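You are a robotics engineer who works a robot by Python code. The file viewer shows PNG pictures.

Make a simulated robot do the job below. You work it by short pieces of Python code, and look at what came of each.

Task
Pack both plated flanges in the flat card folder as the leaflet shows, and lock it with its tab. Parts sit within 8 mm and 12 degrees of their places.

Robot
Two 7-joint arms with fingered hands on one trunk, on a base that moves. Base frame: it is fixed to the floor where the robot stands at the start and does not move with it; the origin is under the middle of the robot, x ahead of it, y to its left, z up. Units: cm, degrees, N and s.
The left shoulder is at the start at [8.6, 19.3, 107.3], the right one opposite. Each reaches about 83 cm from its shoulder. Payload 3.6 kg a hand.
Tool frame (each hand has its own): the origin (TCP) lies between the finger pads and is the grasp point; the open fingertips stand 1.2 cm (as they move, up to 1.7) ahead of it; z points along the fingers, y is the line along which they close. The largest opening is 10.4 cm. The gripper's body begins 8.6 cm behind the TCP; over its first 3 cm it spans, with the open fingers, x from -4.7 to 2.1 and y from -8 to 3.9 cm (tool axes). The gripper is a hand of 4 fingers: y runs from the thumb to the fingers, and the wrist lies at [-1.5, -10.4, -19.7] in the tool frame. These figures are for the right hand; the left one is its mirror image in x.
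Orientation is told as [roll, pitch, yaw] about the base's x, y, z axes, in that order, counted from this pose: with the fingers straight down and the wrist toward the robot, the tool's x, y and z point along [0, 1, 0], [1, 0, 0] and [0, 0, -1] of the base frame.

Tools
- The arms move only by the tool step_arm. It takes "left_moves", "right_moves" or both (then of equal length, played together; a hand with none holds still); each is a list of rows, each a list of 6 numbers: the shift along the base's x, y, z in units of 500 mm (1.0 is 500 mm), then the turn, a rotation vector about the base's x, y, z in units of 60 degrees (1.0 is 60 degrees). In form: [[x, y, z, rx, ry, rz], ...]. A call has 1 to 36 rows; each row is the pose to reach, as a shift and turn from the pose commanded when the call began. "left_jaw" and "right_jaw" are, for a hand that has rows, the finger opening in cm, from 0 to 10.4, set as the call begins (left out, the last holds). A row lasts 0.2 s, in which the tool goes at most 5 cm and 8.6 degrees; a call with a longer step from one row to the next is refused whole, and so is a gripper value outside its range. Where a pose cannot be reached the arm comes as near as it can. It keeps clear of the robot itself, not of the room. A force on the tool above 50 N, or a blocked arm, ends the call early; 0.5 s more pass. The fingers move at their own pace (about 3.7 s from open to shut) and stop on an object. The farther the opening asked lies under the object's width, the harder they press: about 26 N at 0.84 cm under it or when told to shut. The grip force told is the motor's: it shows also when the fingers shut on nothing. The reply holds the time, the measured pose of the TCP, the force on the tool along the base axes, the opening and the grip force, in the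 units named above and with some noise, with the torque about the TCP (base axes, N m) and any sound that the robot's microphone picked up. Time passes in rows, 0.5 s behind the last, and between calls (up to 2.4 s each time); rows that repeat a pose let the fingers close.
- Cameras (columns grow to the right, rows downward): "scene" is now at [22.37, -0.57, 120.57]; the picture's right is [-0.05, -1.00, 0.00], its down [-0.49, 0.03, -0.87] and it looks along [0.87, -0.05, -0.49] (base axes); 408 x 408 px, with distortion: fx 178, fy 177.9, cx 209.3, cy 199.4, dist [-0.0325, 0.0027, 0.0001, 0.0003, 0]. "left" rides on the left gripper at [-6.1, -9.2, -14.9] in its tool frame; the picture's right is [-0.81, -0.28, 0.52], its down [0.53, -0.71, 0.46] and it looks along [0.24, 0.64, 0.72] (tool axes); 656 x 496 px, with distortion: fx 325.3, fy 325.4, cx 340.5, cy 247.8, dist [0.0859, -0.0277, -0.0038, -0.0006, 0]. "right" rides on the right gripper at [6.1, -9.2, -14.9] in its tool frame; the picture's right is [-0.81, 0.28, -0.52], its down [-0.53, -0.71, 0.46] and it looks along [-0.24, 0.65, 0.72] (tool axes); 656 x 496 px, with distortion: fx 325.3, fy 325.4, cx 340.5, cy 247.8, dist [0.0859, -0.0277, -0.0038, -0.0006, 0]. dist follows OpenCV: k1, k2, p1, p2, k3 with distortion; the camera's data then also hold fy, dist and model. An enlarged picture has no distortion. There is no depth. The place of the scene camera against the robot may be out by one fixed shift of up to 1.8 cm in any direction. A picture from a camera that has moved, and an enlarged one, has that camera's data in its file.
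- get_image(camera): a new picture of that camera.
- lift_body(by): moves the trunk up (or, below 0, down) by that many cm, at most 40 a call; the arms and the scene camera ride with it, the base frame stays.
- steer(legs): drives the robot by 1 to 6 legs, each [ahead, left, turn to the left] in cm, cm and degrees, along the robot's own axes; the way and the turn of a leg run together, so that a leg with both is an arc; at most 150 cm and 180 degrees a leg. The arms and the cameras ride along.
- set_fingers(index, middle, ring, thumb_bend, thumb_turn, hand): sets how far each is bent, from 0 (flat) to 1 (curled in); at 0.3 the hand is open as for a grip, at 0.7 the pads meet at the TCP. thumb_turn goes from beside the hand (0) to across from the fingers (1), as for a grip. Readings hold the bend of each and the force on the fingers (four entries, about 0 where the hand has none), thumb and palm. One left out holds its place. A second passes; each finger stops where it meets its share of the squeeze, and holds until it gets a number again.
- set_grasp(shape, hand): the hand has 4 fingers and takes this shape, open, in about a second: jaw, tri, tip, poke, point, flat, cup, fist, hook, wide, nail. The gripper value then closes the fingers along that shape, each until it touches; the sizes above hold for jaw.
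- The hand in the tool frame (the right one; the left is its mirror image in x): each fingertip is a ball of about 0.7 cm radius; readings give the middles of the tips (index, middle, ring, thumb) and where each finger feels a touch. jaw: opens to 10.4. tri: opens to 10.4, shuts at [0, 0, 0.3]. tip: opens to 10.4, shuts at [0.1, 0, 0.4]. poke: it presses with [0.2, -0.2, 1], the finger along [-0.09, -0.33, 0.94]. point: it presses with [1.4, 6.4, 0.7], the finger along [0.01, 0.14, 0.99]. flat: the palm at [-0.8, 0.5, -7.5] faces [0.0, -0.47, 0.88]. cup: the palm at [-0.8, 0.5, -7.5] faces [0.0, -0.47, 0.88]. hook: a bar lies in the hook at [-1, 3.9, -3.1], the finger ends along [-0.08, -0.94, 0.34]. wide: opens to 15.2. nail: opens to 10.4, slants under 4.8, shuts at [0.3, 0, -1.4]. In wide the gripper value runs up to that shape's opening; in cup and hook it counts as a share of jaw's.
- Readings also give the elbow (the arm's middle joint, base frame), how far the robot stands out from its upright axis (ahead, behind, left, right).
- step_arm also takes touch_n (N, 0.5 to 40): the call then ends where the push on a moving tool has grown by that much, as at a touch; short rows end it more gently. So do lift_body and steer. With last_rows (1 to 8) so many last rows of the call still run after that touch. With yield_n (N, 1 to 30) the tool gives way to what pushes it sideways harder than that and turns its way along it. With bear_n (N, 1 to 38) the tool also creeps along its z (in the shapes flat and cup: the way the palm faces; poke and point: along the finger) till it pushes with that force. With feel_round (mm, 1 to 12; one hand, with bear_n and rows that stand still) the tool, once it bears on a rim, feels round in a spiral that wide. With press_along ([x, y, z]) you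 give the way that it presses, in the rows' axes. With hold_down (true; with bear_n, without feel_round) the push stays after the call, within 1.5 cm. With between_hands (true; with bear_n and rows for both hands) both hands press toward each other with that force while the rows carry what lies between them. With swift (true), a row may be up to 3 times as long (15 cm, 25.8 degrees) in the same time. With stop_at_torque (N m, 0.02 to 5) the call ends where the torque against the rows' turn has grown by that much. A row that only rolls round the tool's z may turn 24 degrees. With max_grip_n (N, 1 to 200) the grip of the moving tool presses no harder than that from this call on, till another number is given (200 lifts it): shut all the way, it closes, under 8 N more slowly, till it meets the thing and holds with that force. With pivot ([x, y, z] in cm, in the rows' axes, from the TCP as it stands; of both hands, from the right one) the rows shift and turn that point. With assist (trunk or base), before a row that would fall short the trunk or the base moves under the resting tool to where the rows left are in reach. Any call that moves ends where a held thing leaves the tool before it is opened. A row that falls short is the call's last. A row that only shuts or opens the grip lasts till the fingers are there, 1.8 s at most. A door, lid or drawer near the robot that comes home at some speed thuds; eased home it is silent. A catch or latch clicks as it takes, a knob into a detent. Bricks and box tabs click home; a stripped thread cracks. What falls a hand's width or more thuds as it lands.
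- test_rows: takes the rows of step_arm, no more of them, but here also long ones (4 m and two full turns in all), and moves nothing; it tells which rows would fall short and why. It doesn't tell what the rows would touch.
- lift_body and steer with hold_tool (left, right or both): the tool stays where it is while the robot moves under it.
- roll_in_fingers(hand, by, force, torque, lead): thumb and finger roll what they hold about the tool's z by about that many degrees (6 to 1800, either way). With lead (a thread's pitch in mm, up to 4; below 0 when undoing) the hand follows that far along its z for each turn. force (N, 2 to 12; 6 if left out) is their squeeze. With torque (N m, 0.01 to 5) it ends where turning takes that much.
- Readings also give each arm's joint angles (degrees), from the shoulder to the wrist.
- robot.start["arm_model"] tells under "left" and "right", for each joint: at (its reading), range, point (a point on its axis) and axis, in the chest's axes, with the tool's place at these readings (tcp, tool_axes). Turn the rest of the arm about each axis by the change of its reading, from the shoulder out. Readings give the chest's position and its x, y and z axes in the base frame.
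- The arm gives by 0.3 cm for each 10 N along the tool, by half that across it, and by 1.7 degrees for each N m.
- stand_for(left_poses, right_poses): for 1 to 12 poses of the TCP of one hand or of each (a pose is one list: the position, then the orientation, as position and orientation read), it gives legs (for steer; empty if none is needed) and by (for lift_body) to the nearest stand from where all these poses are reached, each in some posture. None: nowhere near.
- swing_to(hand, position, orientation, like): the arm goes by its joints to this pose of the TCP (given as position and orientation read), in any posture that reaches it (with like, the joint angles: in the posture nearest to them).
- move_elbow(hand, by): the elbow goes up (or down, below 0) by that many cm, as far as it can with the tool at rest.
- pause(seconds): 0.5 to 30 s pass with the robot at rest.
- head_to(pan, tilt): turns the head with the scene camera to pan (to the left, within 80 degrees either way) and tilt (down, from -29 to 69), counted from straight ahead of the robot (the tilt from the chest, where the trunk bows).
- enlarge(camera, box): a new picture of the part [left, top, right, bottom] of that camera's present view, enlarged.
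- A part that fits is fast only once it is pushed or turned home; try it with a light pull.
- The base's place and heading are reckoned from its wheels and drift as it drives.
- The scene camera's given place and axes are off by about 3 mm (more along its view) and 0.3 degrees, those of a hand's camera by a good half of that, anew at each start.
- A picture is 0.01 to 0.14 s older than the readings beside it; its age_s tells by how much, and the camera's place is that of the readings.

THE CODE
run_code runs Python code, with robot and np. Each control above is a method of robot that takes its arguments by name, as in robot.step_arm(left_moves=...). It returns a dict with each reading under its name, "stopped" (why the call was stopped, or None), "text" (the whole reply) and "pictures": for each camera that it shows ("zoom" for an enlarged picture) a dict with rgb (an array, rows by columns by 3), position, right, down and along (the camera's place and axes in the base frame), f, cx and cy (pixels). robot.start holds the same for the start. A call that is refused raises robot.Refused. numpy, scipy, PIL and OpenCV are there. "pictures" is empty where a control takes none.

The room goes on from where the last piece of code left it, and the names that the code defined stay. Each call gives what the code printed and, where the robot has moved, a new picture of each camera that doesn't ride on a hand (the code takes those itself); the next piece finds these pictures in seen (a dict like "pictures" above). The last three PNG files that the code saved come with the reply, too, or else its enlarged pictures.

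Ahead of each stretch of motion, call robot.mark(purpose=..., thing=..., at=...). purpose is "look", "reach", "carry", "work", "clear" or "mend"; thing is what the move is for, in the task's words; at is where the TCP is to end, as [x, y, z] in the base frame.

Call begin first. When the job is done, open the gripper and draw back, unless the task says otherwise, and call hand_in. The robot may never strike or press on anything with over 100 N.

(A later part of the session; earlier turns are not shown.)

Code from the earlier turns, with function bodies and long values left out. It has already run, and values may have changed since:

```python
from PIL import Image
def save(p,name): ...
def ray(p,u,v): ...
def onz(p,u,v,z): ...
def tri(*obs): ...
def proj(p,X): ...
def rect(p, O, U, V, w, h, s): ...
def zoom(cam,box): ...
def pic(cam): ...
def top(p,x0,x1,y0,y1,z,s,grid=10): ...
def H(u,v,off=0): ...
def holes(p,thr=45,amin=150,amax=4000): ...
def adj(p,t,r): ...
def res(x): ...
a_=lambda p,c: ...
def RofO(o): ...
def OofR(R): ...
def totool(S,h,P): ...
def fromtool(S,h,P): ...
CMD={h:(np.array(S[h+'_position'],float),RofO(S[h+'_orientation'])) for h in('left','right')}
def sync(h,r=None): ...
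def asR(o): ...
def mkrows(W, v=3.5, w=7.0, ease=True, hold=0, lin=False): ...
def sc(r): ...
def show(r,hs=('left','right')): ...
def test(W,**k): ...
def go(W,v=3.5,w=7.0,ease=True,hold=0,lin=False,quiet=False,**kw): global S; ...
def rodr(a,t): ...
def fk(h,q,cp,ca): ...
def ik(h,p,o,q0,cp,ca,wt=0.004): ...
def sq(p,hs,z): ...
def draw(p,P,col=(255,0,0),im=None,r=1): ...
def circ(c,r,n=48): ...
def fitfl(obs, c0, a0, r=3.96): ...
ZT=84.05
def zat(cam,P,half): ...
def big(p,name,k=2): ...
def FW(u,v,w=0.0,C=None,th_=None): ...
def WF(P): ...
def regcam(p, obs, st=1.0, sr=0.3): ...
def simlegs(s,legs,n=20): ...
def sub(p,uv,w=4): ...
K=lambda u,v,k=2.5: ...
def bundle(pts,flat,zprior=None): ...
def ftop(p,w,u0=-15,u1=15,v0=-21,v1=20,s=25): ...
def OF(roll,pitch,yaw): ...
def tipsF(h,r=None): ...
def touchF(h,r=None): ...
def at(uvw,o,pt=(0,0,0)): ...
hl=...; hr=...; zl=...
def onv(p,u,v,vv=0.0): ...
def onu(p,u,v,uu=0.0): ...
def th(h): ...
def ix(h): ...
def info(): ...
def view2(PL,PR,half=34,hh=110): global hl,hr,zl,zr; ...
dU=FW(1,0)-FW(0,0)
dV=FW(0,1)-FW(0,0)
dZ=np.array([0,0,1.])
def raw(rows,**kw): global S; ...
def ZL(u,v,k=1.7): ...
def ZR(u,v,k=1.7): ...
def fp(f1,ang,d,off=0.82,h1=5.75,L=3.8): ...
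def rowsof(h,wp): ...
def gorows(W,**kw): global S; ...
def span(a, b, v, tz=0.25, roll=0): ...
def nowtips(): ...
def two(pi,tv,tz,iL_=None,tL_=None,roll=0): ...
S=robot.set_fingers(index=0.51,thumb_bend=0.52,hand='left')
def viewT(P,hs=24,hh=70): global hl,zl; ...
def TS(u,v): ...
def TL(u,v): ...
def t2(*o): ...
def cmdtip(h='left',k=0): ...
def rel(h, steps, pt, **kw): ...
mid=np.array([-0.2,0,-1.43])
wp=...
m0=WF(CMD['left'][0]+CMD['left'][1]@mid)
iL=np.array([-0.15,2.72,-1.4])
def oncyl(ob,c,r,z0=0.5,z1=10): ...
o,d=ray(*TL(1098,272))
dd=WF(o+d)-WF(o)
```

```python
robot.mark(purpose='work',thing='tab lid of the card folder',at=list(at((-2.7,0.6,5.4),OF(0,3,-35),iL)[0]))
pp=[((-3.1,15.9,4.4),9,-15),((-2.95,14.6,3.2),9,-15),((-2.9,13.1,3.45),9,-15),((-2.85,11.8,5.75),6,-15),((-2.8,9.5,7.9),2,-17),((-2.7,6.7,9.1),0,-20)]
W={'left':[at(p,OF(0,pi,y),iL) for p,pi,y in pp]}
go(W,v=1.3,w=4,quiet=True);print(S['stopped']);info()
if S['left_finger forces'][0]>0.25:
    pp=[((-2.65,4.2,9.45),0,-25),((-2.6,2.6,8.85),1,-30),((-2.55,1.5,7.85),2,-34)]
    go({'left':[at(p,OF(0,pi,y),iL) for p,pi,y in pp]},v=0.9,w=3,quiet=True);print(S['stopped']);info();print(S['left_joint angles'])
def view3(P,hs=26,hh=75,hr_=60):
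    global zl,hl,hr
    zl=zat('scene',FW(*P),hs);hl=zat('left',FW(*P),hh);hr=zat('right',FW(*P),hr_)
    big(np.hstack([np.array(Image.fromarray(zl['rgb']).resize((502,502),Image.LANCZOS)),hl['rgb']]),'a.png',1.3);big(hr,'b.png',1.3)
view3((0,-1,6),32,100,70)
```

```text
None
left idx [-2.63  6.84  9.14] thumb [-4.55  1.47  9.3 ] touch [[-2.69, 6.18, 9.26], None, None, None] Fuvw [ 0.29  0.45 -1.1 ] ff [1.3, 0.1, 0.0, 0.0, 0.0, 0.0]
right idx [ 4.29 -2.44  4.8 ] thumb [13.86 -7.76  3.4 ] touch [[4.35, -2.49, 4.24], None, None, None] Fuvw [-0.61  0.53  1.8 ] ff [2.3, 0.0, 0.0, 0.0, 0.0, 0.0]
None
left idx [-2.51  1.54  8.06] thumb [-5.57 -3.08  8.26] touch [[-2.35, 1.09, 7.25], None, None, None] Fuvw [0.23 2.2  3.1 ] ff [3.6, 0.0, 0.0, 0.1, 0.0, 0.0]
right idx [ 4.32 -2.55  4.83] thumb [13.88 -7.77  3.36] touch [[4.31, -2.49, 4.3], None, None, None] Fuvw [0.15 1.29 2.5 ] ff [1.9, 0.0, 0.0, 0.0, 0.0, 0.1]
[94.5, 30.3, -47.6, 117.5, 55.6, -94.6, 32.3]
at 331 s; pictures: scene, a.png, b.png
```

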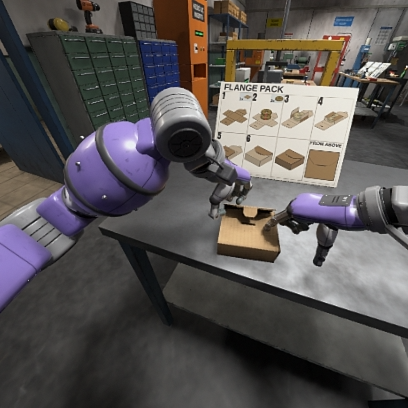

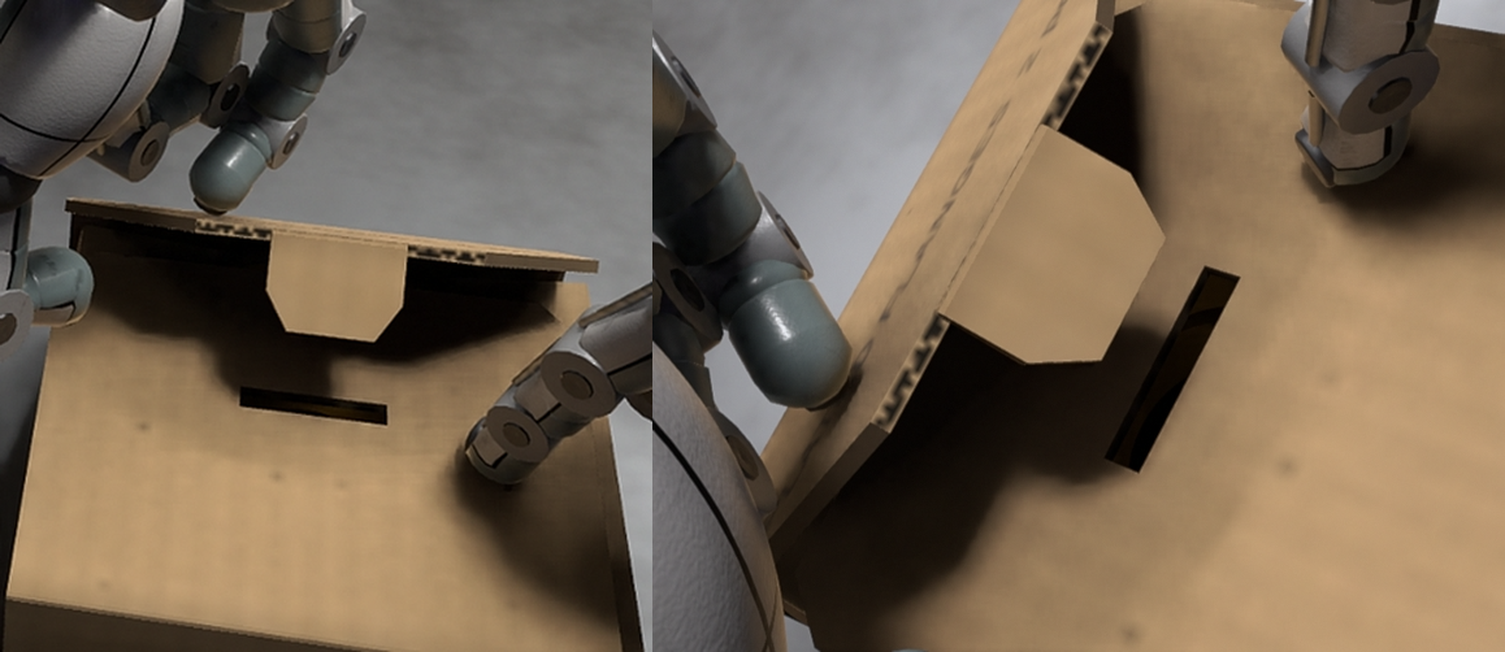

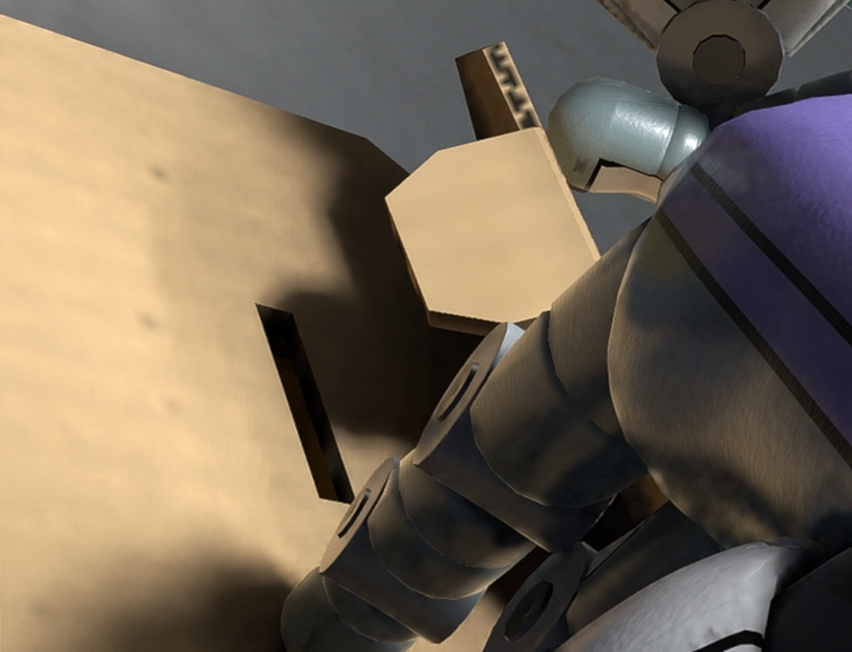

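```python
def TR(u,v): return (hr,)+K(u,v,1.3)
def local(slot,others):
    # slot: list of per-corner obs [s,l,r]; shift each camera so that its rays meet the triangulated corners
    C=[tri(*[o for o in ob if o is not None])[0] for ob in slot];sh=[]
    for k in range(3):
        e=[]
        for ob,P in zip(slot,C):
            if ob[k] is None: continue
            o,d=ray(*ob[k]);e.append((P-o)-d*((P-o)@d))
        sh.append(np.mean(e,0) if e else np.zeros(3))
    def T(ob):
        P,e=tri(*[(adj(o[0],sh[k],[0,0,0]),o[1],o[2]) for k,o in enumerate(ob) if o is not None]);return WF(P),e
    for ob in slot:print('slot',*T(ob))
    for n,ob in others.items():print(n,*T(ob))
local([[TS(240,405),TL(1138,472),TR(255,304)],[TS(387,425),TL(1240,277),TR(320,497)],[TS(242,387),TL(1104,458),TR(292,313)],[TS(387,405),TL(1206,266),TR(355,502)]],
{'tipL':[TS(286,332),TL(1102,360),TR(385,199)],'tipR':[TS(375,342),TL(1166,238),TR(428,311)],'rootL':[TS(271,232),TL(943,315),TR(536,128)],'rootR':[TS(407,244),TL(1043,124),None],'shL':[TS(266,289),TL(1026,364),TR(439,150)],'endL':[TS(196,219),TL(873,423),TR(504,42)]})
```

```text
slot [-1.41 -2.06  4.39] [0.01, 0.01, 0.01]
slot [ 1.74 -1.95  4.4 ] [0.01, 0.0, 0.0]
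slot [-1.43 -1.5   4.41] [0.02, 0.01, 0.01]
slot [ 1.71 -1.43  4.45] [0.01, 0.0, 0.01]
tipL [-0.73 -2.18  6.96] [0.02, 0.05, 0.06]
tipR [ 1.07 -2.11  6.97] [0.01, 0.05, 0.04]
rootL [-1.29 -0.66  8.26] [0.04, 0.07, 0.06]
rootR [ 1.4  -0.77  8.57] [0.03, 0.03]
shL [-1.26 -1.6   7.51] [0.01, 0.06, 0.05]
endL [-2.88 -0.6   8.28] [0.04, 0.08, 0.07]
at 331 s; pictures: none, as the robot has not moved
```

```python
robot.mark(purpose='work',thing='tab of the card folder',at=list(CMD['left'][0]-1.5*dV-2.7*dZ))
pl0=CMD['left'][0];pr0=CMD['right'][0];Rl=CMD['left'][1];Rr=CMD['right'][1]
wl=[(pl0+a*dV+b*dZ,Rl) for a,b in [(-0.1,-0.05),(-0.25,-0.15),(-0.42,-0.3),(-0.6,-0.45),(-0.8,-0.62),(-0.95,-0.8),(-1.1,-0.97)]]
wr=[(pr0+a*dU+b*dV,Rr) for a,b in [(-0.15,-0.3),(-0.5,-0.7),(-1.1,-1.05),(-1.8,-1.25),(-2.5,-1.35),(-3.1,-1.4),(-3.5,-1.4)]]
gorows({'left':wl,'right':wr});info()
view3((0,-2,5.3),24,70,55)
```

```text
t 333.2 stopped None {}
left idx [-2.45  0.61  6.93] thumb [-5.55 -4.1   7.25] touch [[-2.25, 0.14, 6.15], None, None, None] Fuvw [0.42 3.18 2.  ] ff [3.1, 0.0, 0.0, 0.1, 0.0, 0.0]
right idx [ 0.84 -3.83  4.93] thumb [10.49 -8.83  3.47] touch [[0.83, -3.79, 4.3], None, None, None] Fuvw [ 1.28 -0.76  2.9 ] ff [2.4, 0.0, 0.1, 0.0, 0.1, 0.1]
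at 336 s; pictures: scene, a.png, b.png
```

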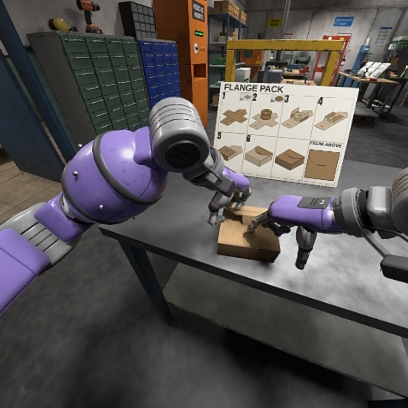

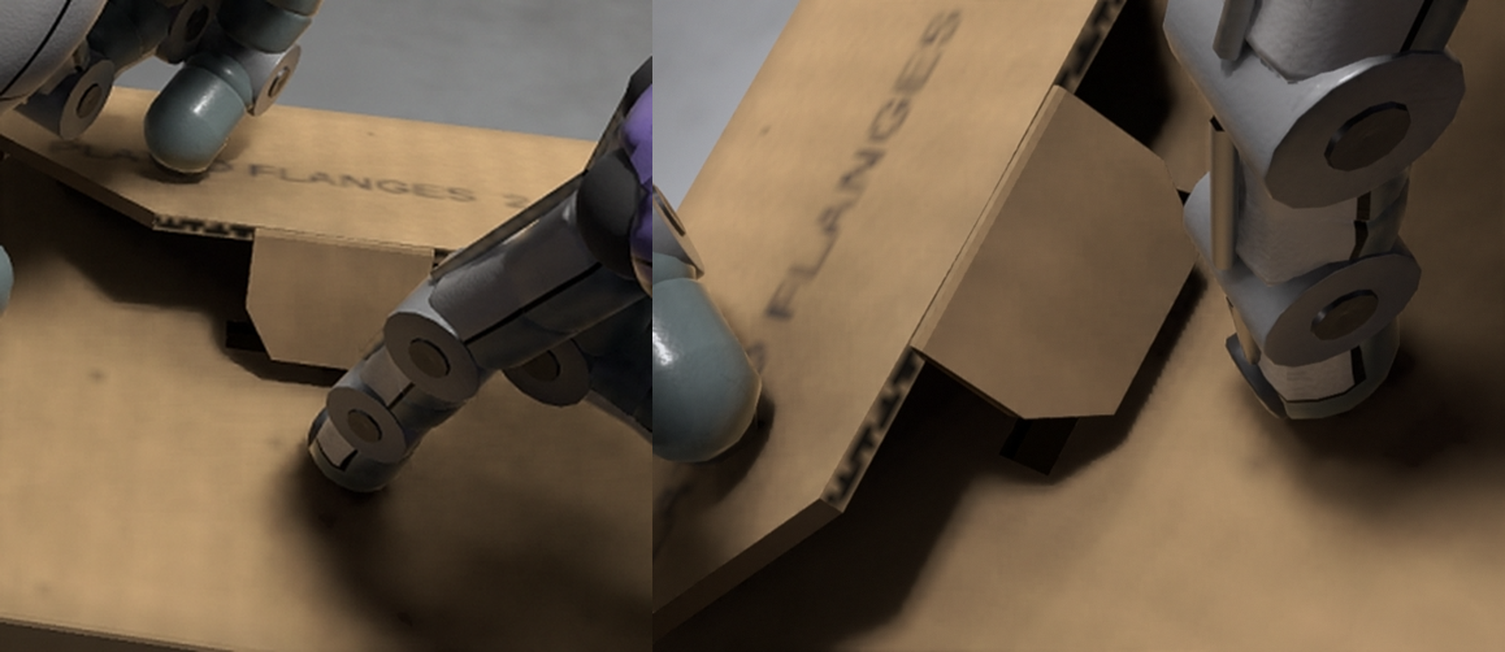

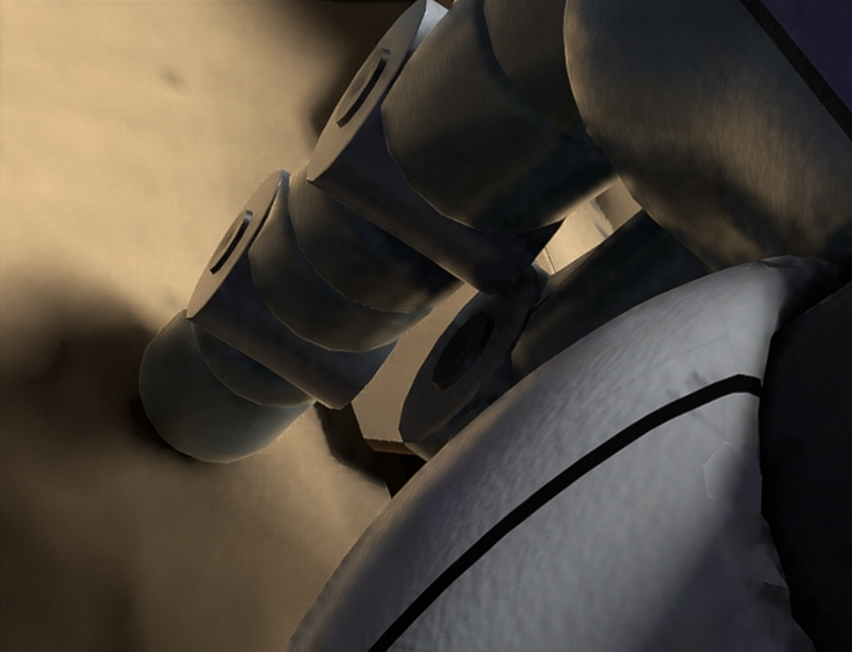

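```python
local([[TS(226,347),TL(1050,475),None],[TS(227,321),TL(1000,454),None]],{'tipL':[TS(271,360),TL(1114,414),None],'shL':[TS(247,305),TL(1026,418),None],'rootL':[TS(253,236),TL(917,347),None],'endL':[TS(157,215),TL(820,497),None]})
print(WF(hl['position']),WF(zl['position']))
```

```text
slot [-1.45 -2.24  4.7 ] [0.0, 0.0]
slot [-1.47 -1.59  4.63] [0.0, 0.0]
tipL [-0.75 -2.78  5.14] [0.01, 0.01]
shL [-1.27 -2.53  6.02] [0.03, 0.03]
rootL [-1.28 -1.67  6.75] [0.03, 0.03]
endL [-2.85 -1.61  6.79] [0.01, 0.01]
[ -4.01 -12.28  20.92] [ -2.15 -30.04  34.76]
at 336 s; pictures: none, as the robot has not moved
```

```python
pr0=CMD['right'][0]
gorows({'right':[(pr0+s*(1.45*dV-0.3*dU),Rr) for s in (0.2,0.42,0.64,0.84,1)]});info()
view3((0,-2,5.3),24,70,55)
```

```text
t 339.6 stopped None {}
left idx [-2.53  0.53  6.99] thumb [-5.58 -4.12  7.31] touch [[-2.39, -0.06, 6.23], None, None, None] Fuvw [-0.49 -0.41  2.8 ] ff [2.4, 0.1, 0.0, 0.0, 0.0, 0.0]
right idx [ 0.54 -2.76  4.98] thumb [10.04 -7.65  3.51] touch [[0.34, -2.59, 4.52], None, None, None] Fuvw [-0.15 -1.8   2.  ] ff [2.2, 0.0, 0.0, 0.0, 0.0, 0.1]
at 343 s; pictures: scene, a.png, b.png
```

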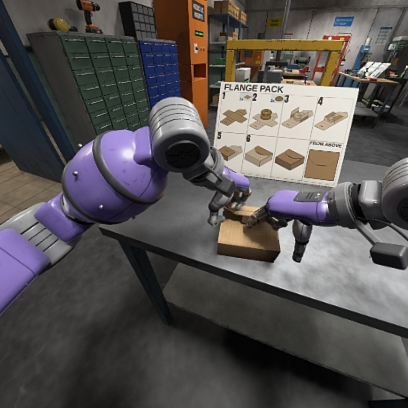

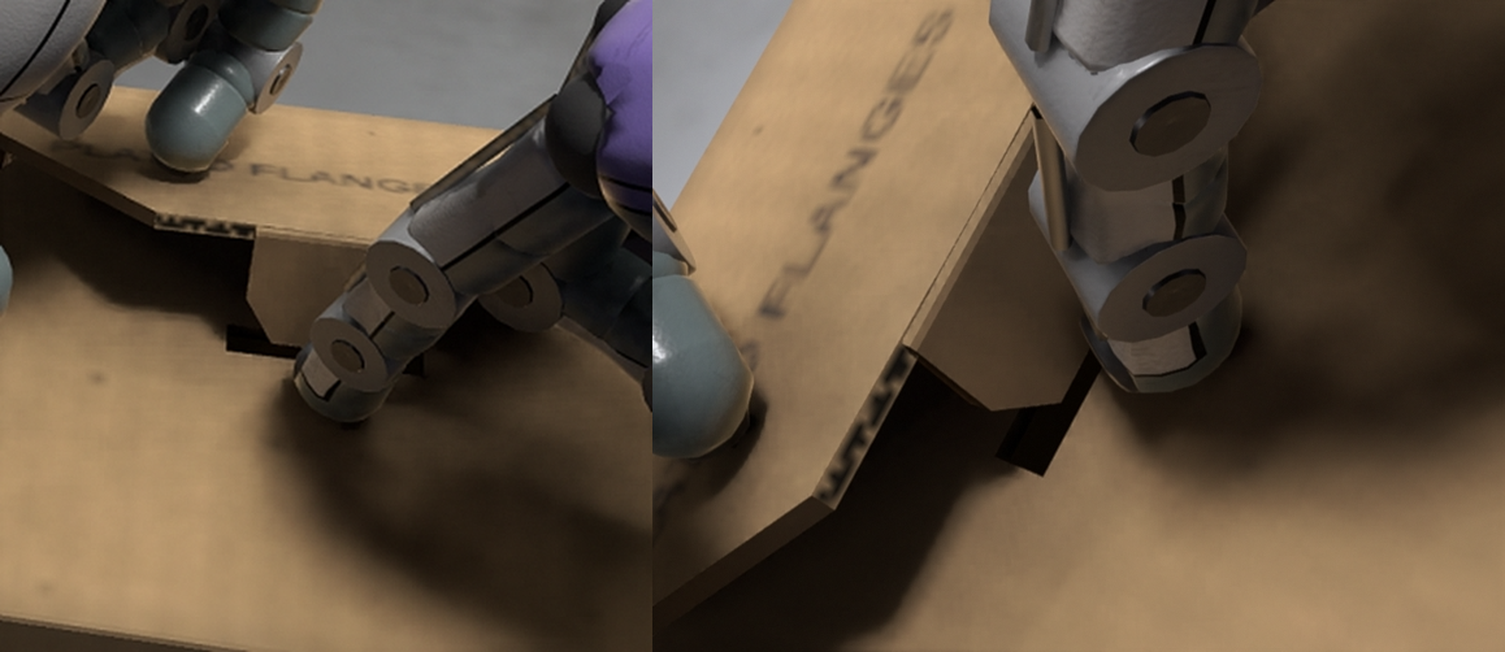

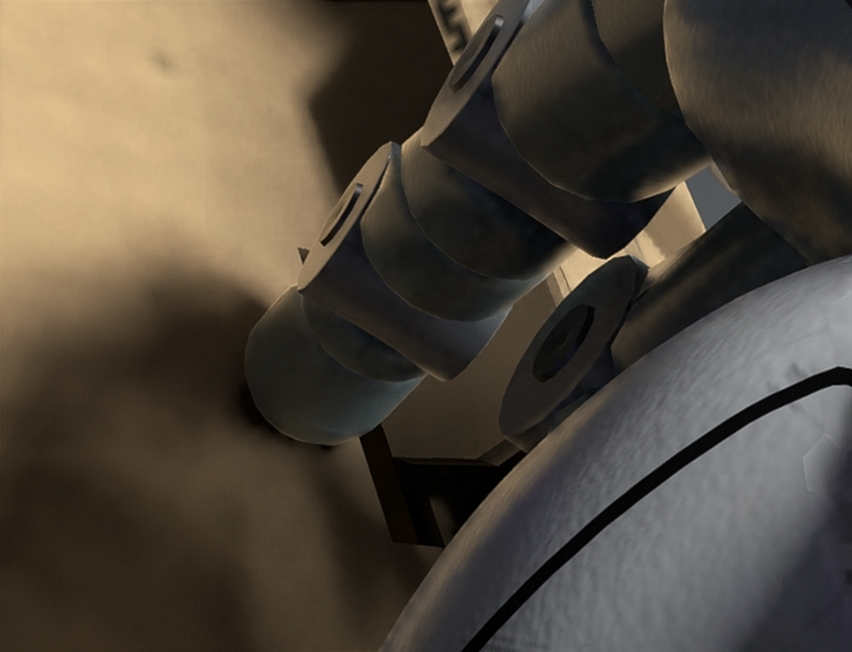

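```python
sL=WF(onz(*TL(1043,476),ZT+4.4));sLf=WF(onz(*TL(996,456),ZT+4.4));sR=WF(onz(*TR(393,542),ZT+4.4));sS=WF(onz(*TS(227,350),ZT+4.4));print(sL,sLf,sR,sS)
for h_ in (0,0.1,0.2,0.3,0.4,0.5):
    print(h_,WF(onz(*TL(1061,403),ZT+4.4+h_))-sL,WF(onz(*TR(393,457),ZT+4.4+h_))-sR,WF(onz(*TS(270,343),ZT+4.4+h_))-sS)
```

```text
[-1.32 -1.93  4.4 ] [-1.34 -1.35  4.4 ] [ 1.73 -2.25  4.4 ] [-1.55 -2.14  4.4 ]
0 [0.74 0.24 0.  ] [-0.91  0.3   0.  ] [0.68 0.31 0.  ]
0.1 [0.72 0.18 0.1 ] [-0.83  0.19  0.1 ] [0.67 0.21 0.1 ]
0.2 [0.7  0.11 0.2 ] [-0.75  0.09  0.2 ] [0.66 0.12 0.2 ]
0.3 [0.68 0.05 0.3 ] [-0.66 -0.01  0.3 ] [0.66 0.02 0.3 ]
0.4 [ 0.65 -0.01  0.4 ] [-0.58 -0.12  0.4 ] [ 0.65 -0.07  0.4 ]
0.5 [ 0.63 -0.08  0.5 ] [-0.5  -0.22  0.5 ] [ 0.65 -0.16  0.5 ]
at 343 s; pictures: none, as the robot has not moved
```

```python
pr0=CMD['right'][0];pl0=CMD['left'][0]
gorows({'right':[(pr0+s*0.3*dV,Rr) for s in (0.6,1,1,1,1)],'left':[(pl0+s*(-0.15*dV-0.65*dZ),Rl) for s in (0,0.1,0.4,0.7,1)]},touch_n=7);info()
view3((0,-2,5.0),24,70,55)
```

```text
t 346.1 stopped None {}
left idx [-2.5   0.24  6.38] thumb [-5.55 -4.41  6.68] touch [[-2.37, -0.25, 5.55], None, None, None] Fuvw [ 0.22 -0.96  3.  ] ff [3.0, 0.0, 0.0, 0.0, 0.1, 0.0]
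right idx [ 0.53 -2.4   4.78] thumb [10.02 -7.35  3.41] touch [[0.51, -2.29, 4.25], None, None, None] Fuvw [ 0.34 -1.39  1.2 ] ff [2.6, 0.1, 0.1, 0.0, 0.0, 0.0]
at 349 s; pictures: scene, a.png, b.png
```

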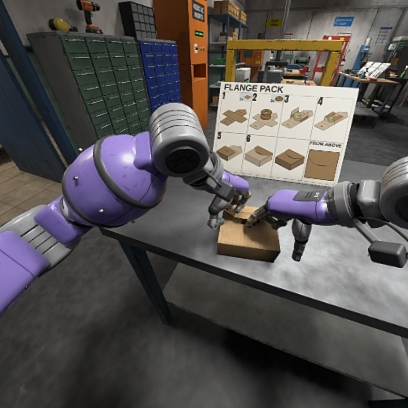

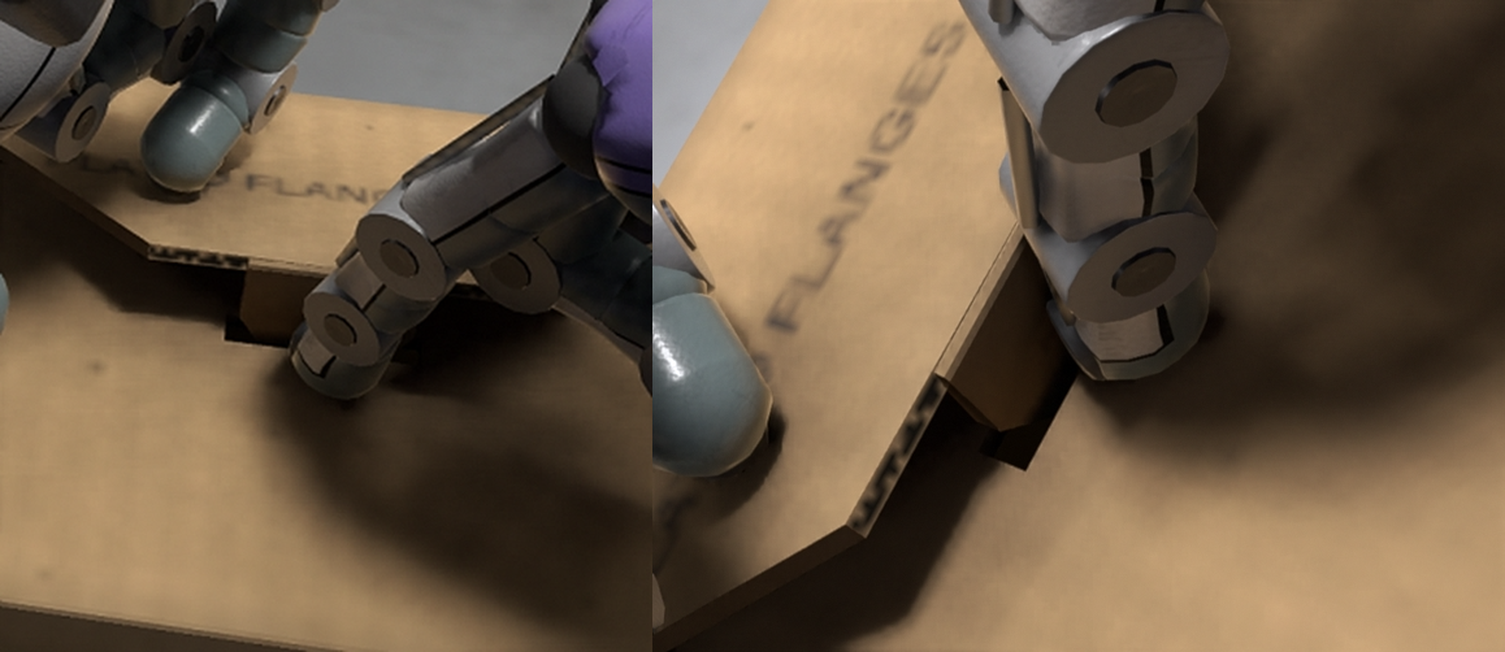

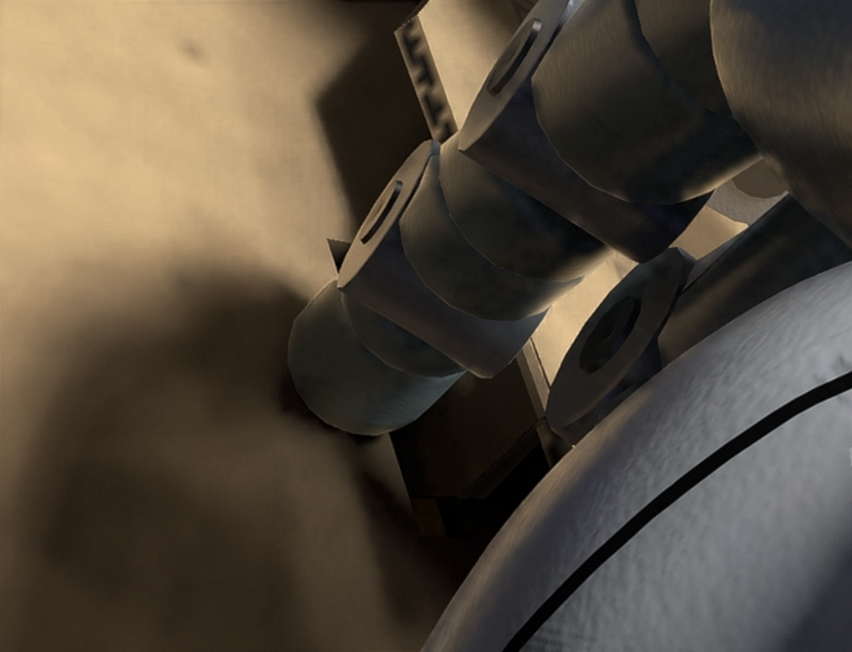

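```python
pr0=CMD['right'][0];pl0=CMD['left'][0]
ss=(0.12,0.25,0.38,0.5,0.62,0.74,0.84,0.92,1)
gorows({'right':[(pr0-min(1,s*2.2)*0.9*dV,Rr) for s in ss],'left':[(pl0+s*(-0.2*dV+0.2*dU-1.5*dZ),Rl) for s in ss]},touch_n=14);info();print(S['text'][-300:])
view3((0,-1,4.6),30,110,80)
```

```text
t 353.3 stopped None {'heard': 'click'}
left idx [-2.45  0.15  5.31] thumb [-5.53 -4.43  5.5 ] touch [[-2.39, -0.39, 4.64], None, None, None] Fuvw [-1.44  2.02 11.1 ] ff [10.2, 0.0, 0.0, 0.0, 0.0, 0.1]
right idx [ 0.41 -3.12  4.76] thumb [10.08 -8.26  3.34] touch [[0.44, -3.1, 4.11], None, None, None] Fuvw [0.53 0.61 1.1 ] ff [1.1, 0.0, 0.0, 0.0, 0.0, 0.1]
unk travel left (down, up): [-30.3, 23.3]
robot x, y, heading: [98.09, -75.9, 101.9]
stands out: [55.3, 28.4, 41.3, 47.4]
chest position: [97.07, -69.17, 108.63]
chest axes: [[-0.1679, 0.8117, -0.5594], [-0.9793, -0.2026, -0.0001], [-0.1134, 0.5478, 0.8289]]
head pan, tilt: [11.9, 40.0]
heard: click
at 356 s; pictures: scene, a.png, b.png
```

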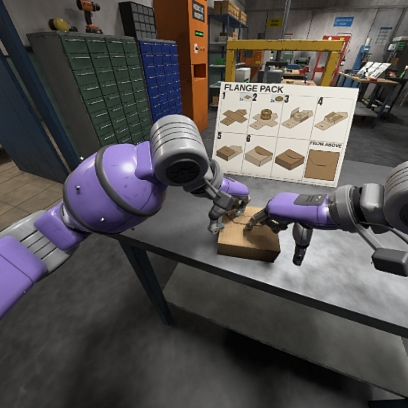

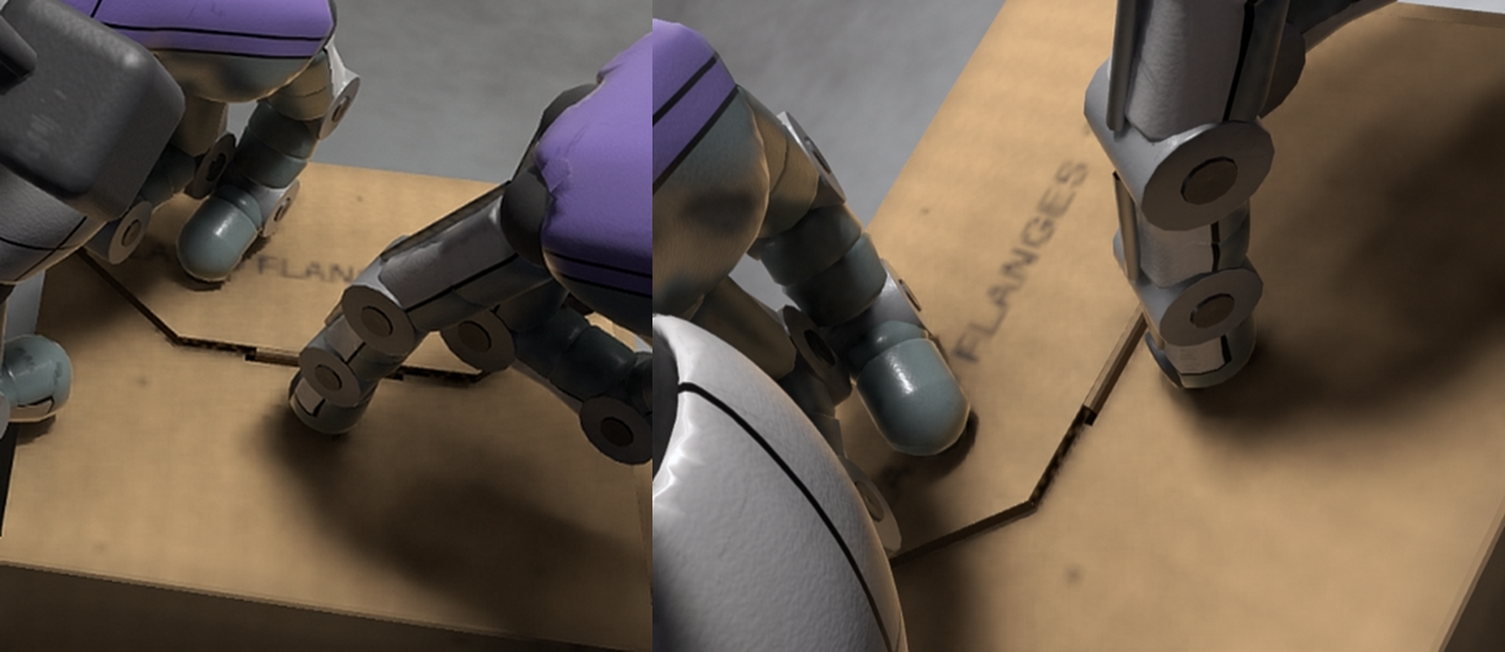

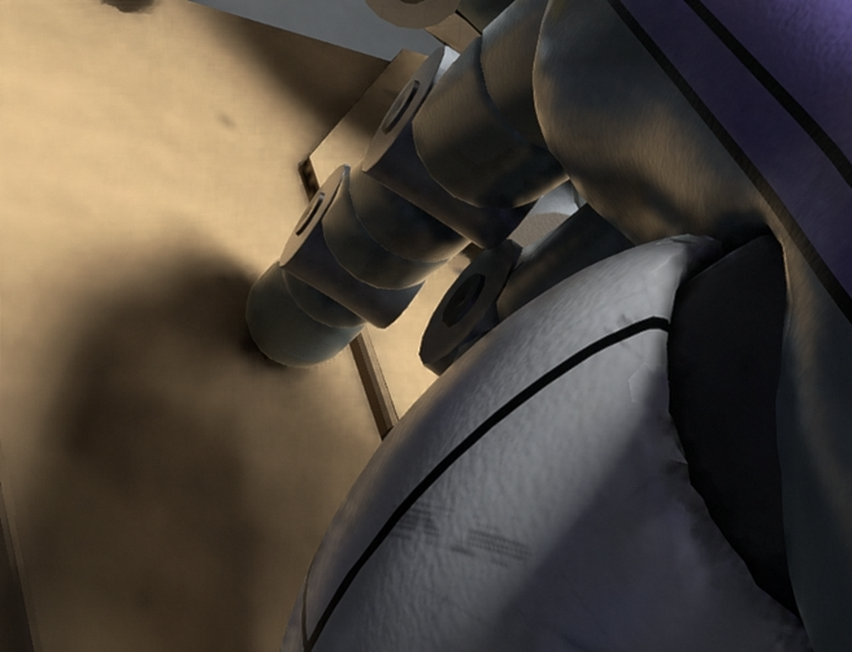

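```python
pr0=CMD['right'][0];pl0=CMD['left'][0]
robot.mark(purpose='clear',thing='card folder',at=list(pr0+8.5*dU+2*dZ))
wr=[(pr0+a*dU+b*dV+c*dZ,Rr) for a,b,c in [(0.1,0,0.5),(0.8,0,1.4),(2.5,0.1,2.0),(5,0.4,2.1),(7.5,0.8,1.8),(9,1.2,1.2)]]
wl=[(pl0+c*dZ,Rl) for c in (0.1,0.3,0.65,1.1,1.55,1.9)]
gorows({'right':wr,'left':wl});info()
zq=zat('scene',FW(0,-2,3),42);big(zq,'a.png',2.3)
hl=zat('left',FW(0,-2,4),190);hr=zat('right',FW(2,-2,3),130);Image.fromarray(np.hstack([hl['rgb'],hr['rgb']])).save('b.png')
```

```text
t 358.4 stopped None {}
left idx [-2.26  0.06  6.67] thumb [-5.29 -4.58  7.01] touch [] Fuvw [-0.33 -0.65  0.4 ] ff [0.1, 0.0, 0.1, 0.0, 0.1, 0.1]
right idx [ 8.77 -1.51  6.39] thumb [19.07 -7.06  4.59] touch [] Fuvw [ 0.06 -0.22  0.5 ] ff [0.0, 0.0, 0.1, 0.0, 0.0, 0.1]
at 358 s; pictures: scene, a.png, b.png
```

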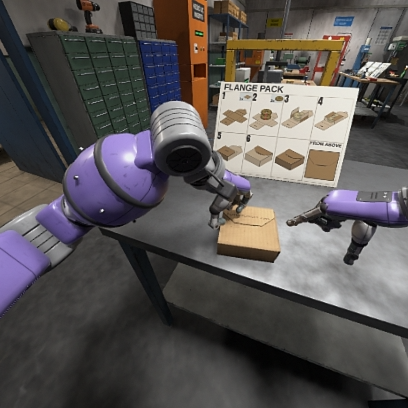

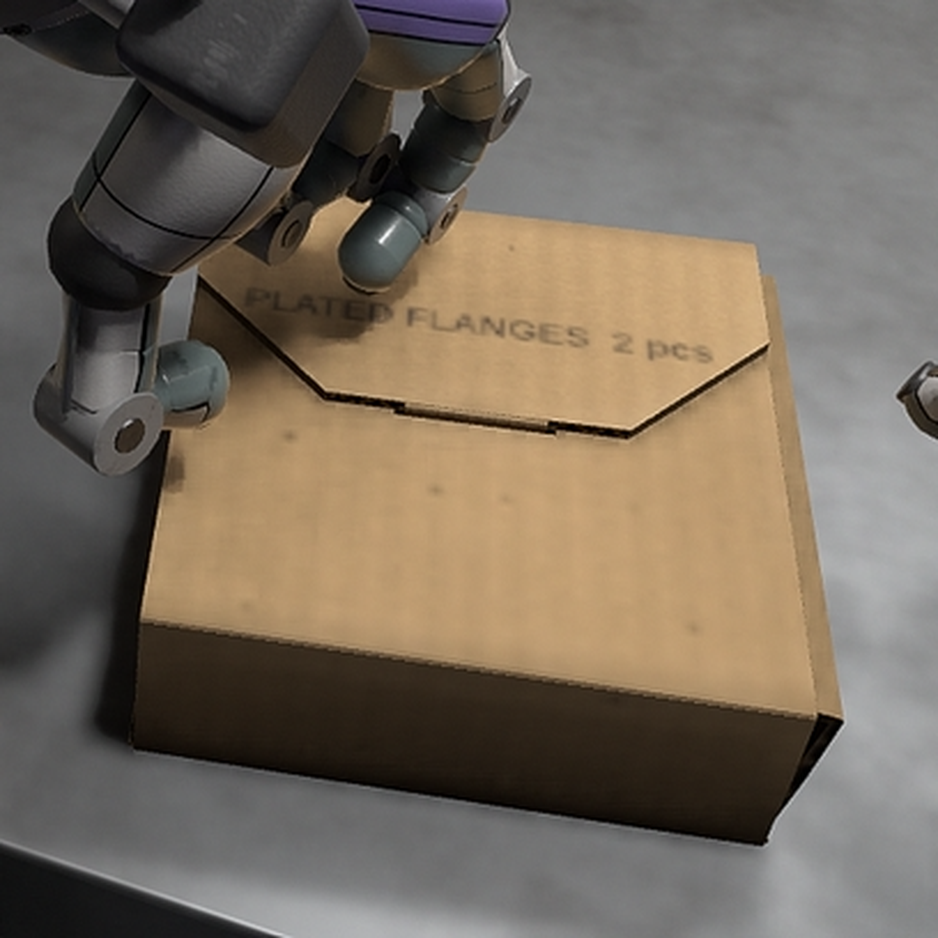

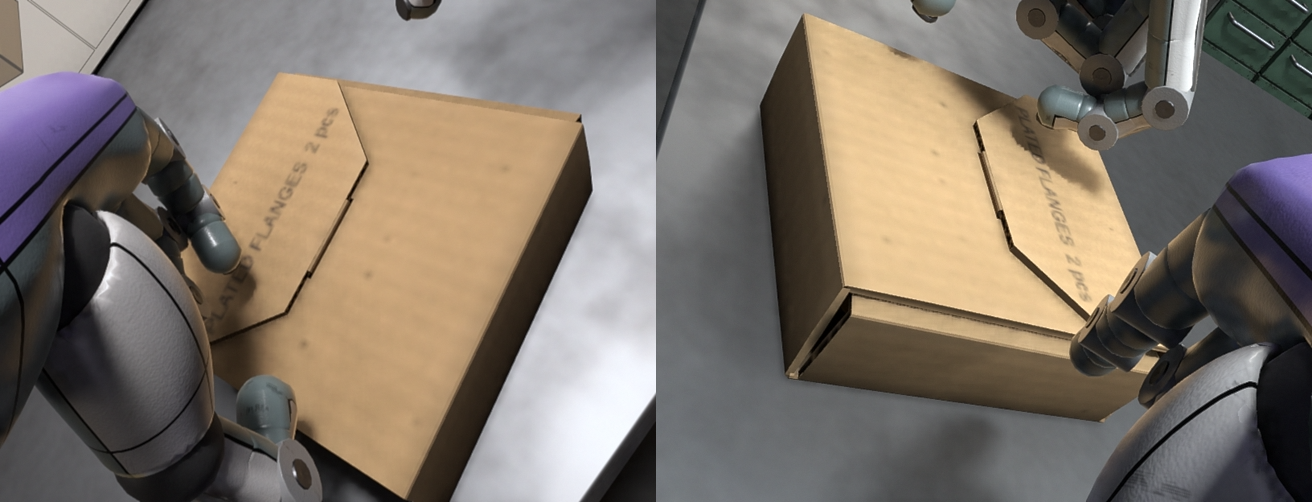

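```python
iR=np.array([0.05,5.8,0.25]);oR=OF(0,-6,76)
robot.mark(purpose='work',thing='right side wall of the card folder',at=list(at((6.7,-1.7,3.2),oR,iR)[0]))
go({'right':[at((8.8,-1.7,4.4),OF(0,-7,71),iR),at((8.1,-1.7,3.25),oR,iR)]},v=1.2,w=4,quiet=True);info()
go({'right':[at((6.35,-1.7,3.25),oR,iR)]},v=0.25,ease=False,touch_n=4.5,quiet=True);print(S['stopped']);info()
zq=zat('scene',FW(0,-2,3),42);big(zq,'a.png',2.3)
hr=zat('right',FW(4,-3,3),130);save(hr,'b.png')
```

```text
left idx [-2.53  0.04  6.52] thumb [-5.56 -4.6   6.86] touch [] Fuvw [ 0.47 -0.19  0.5 ] ff [0.0, 0.0, 0.1, 0.0, 0.1, 0.1]
right idx [ 7.99 -1.5   3.7 ] thumb [19.4  -4.44  2.48] touch [] Fuvw [-0.25 -0.26  0.2 ] ff [0.0, 0.0, 0.0, 0.1, 0.0, 0.1]
stopped in row 7 (right hand): the force on the tool changed by as much as was asked; the commanded pose now lies on the row's line, as far along as the tool got
left idx [-2.48  0.04  6.51] thumb [-5.52 -4.6   6.85] touch [] Fuvw [ 0.14 -0.33 -0.5 ] ff [0.1, 0.1, 0.1, 0.1, 0.0, 0.0]
right idx [ 7.15 -1.61  3.5 ] thumb [18.18 -4.54  2.44] touch [[6.28, -1.69, 3.05], None, None, None] Fuvw [ 4.26 -0.64 -0.8 ] ff [4.5, 0.0, 0.1, 0.0, 0.1, 0.0]
at 365 s; pictures: scene, a.png, b.png
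```

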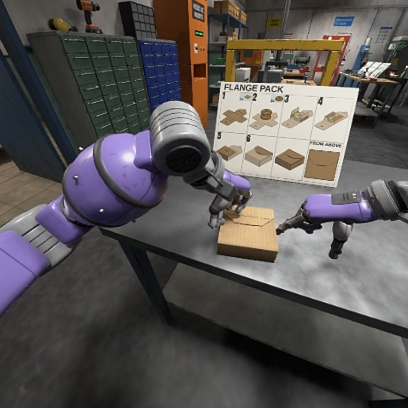

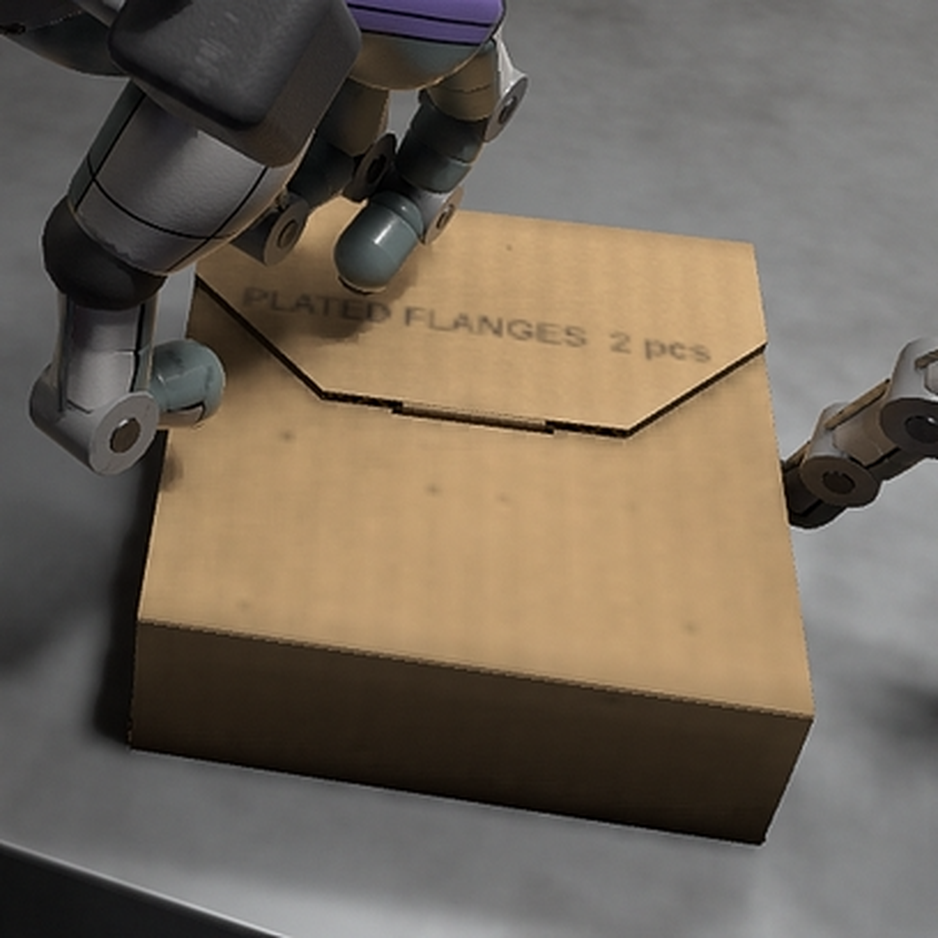

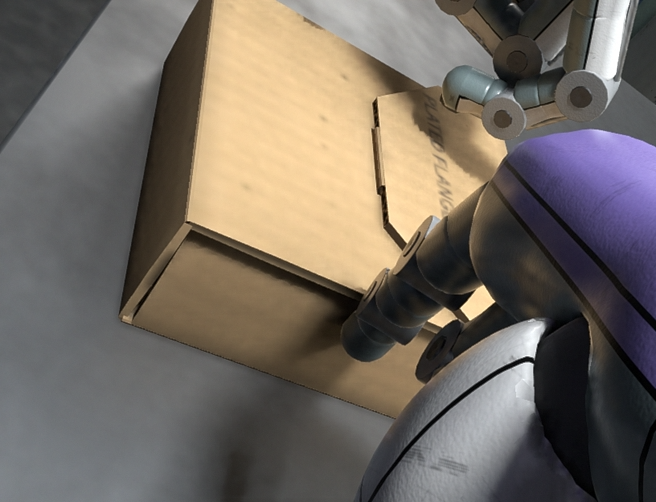

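```python
sync('right');pl0=CMD['left'][0];pr0=CMD['right'][0]
eL=at((-17,-4,12),OF(0,0,-70));eR=at((20,-4,12),OF(0,-3,72))
W={'left':[(pl0+3*dZ-0.5*dU,OF(0,2,-36)),(pl0+6*dZ-6*dU-1*dV,OF(0,1,-50)),eL],'right':[(pr0+1.5*dU+0.3*dZ,None),(pr0+4*dU+3*dZ-0.4*dV,OF(0,-5,74)),eR]}
robot.mark(purpose='clear',thing='card folder',at=list(eL[0]))
if test(W,v=1.6,ease=False):
    go(W,v=1.6,ease=False,left_jaw=10.4)
zq=zat('scene',FW(0,-2,3),42);big(zq,'a.png',2.3)
hl=zat('left',FW(0,-2,3),120);hr=zat('right',FW(0,-2,3),120);Image.fromarray(np.hstack([hl['rgb'],hr['rgb']])).save('b.png')
```

```text
11 rows: every row is in reach
left fingertips at the last pose, as now bent (base frame): [[74.8, -31.5, 97.4], [71.7, -32.2, 100.7], [70.6, -31.0, 101.6], [70.1, -34.3, 97.5]]
right fingertips at the last pose, as now bent (base frame): [[103.0, -25.2, 96.0], [109.2, -25.0, 100.7], [109.7, -23.5, 101.5], [114.4, -26.6, 95.6]]
t 368.2 stopped: None []
left pos [72.37, -32.97, 95.94] ori [-0.1, -0.1, 31.6] F [-0.6, 0.6, -0.3] T [0.02, 0.0, 0.0] w 9.5 g 0.1 ff [0.0, 0.0, 0.0, 0.1, 0.0, 0.0]
   tips [[-0.03, 5.8, 0.22], [0.88, -0.42, -4.71], [2.54, -0.78, -5.62], [-0.03, -6.04, 0.13]] bend [0.31, 0.93, 0.95, 0.21, 0.97]
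   q [90.6, 48.0, -27.5, 111.6, 93.2, -95.4, -16.9] elbow [51.9, -56.9, 97.79]
    left joints allow a turn about the tool's z of [150.0, -200.0]
right pos [108.29, -25.81, 95.94] ori [-0.5, -3.0, 173.4] F [0.4, 0.0, 0.6] T [-0.02, 0.03, 0.0] w 9.91 g 0.1 ff [0.0, 0.0, 0.0, 0.1, 0.0, 0.1]
   tips [[-0.01, 5.87, 0.22], [-0.92, -0.4, -4.73], [-2.46, -0.73, -5.5], [0.09, -6.0, 0.08]] bend [0.31, 0.93, 0.95, 0.34, 0.97]
   q [89.4, 58.0, -29.4, 110.8, 101.2, -87.9, -25.6] elbow [137.45, -42.76, 99.47]
    right joints allow a turn about the tool's z of [200.0, -150.0]
at 371 s; pictures: scene, a.png, b.png
```

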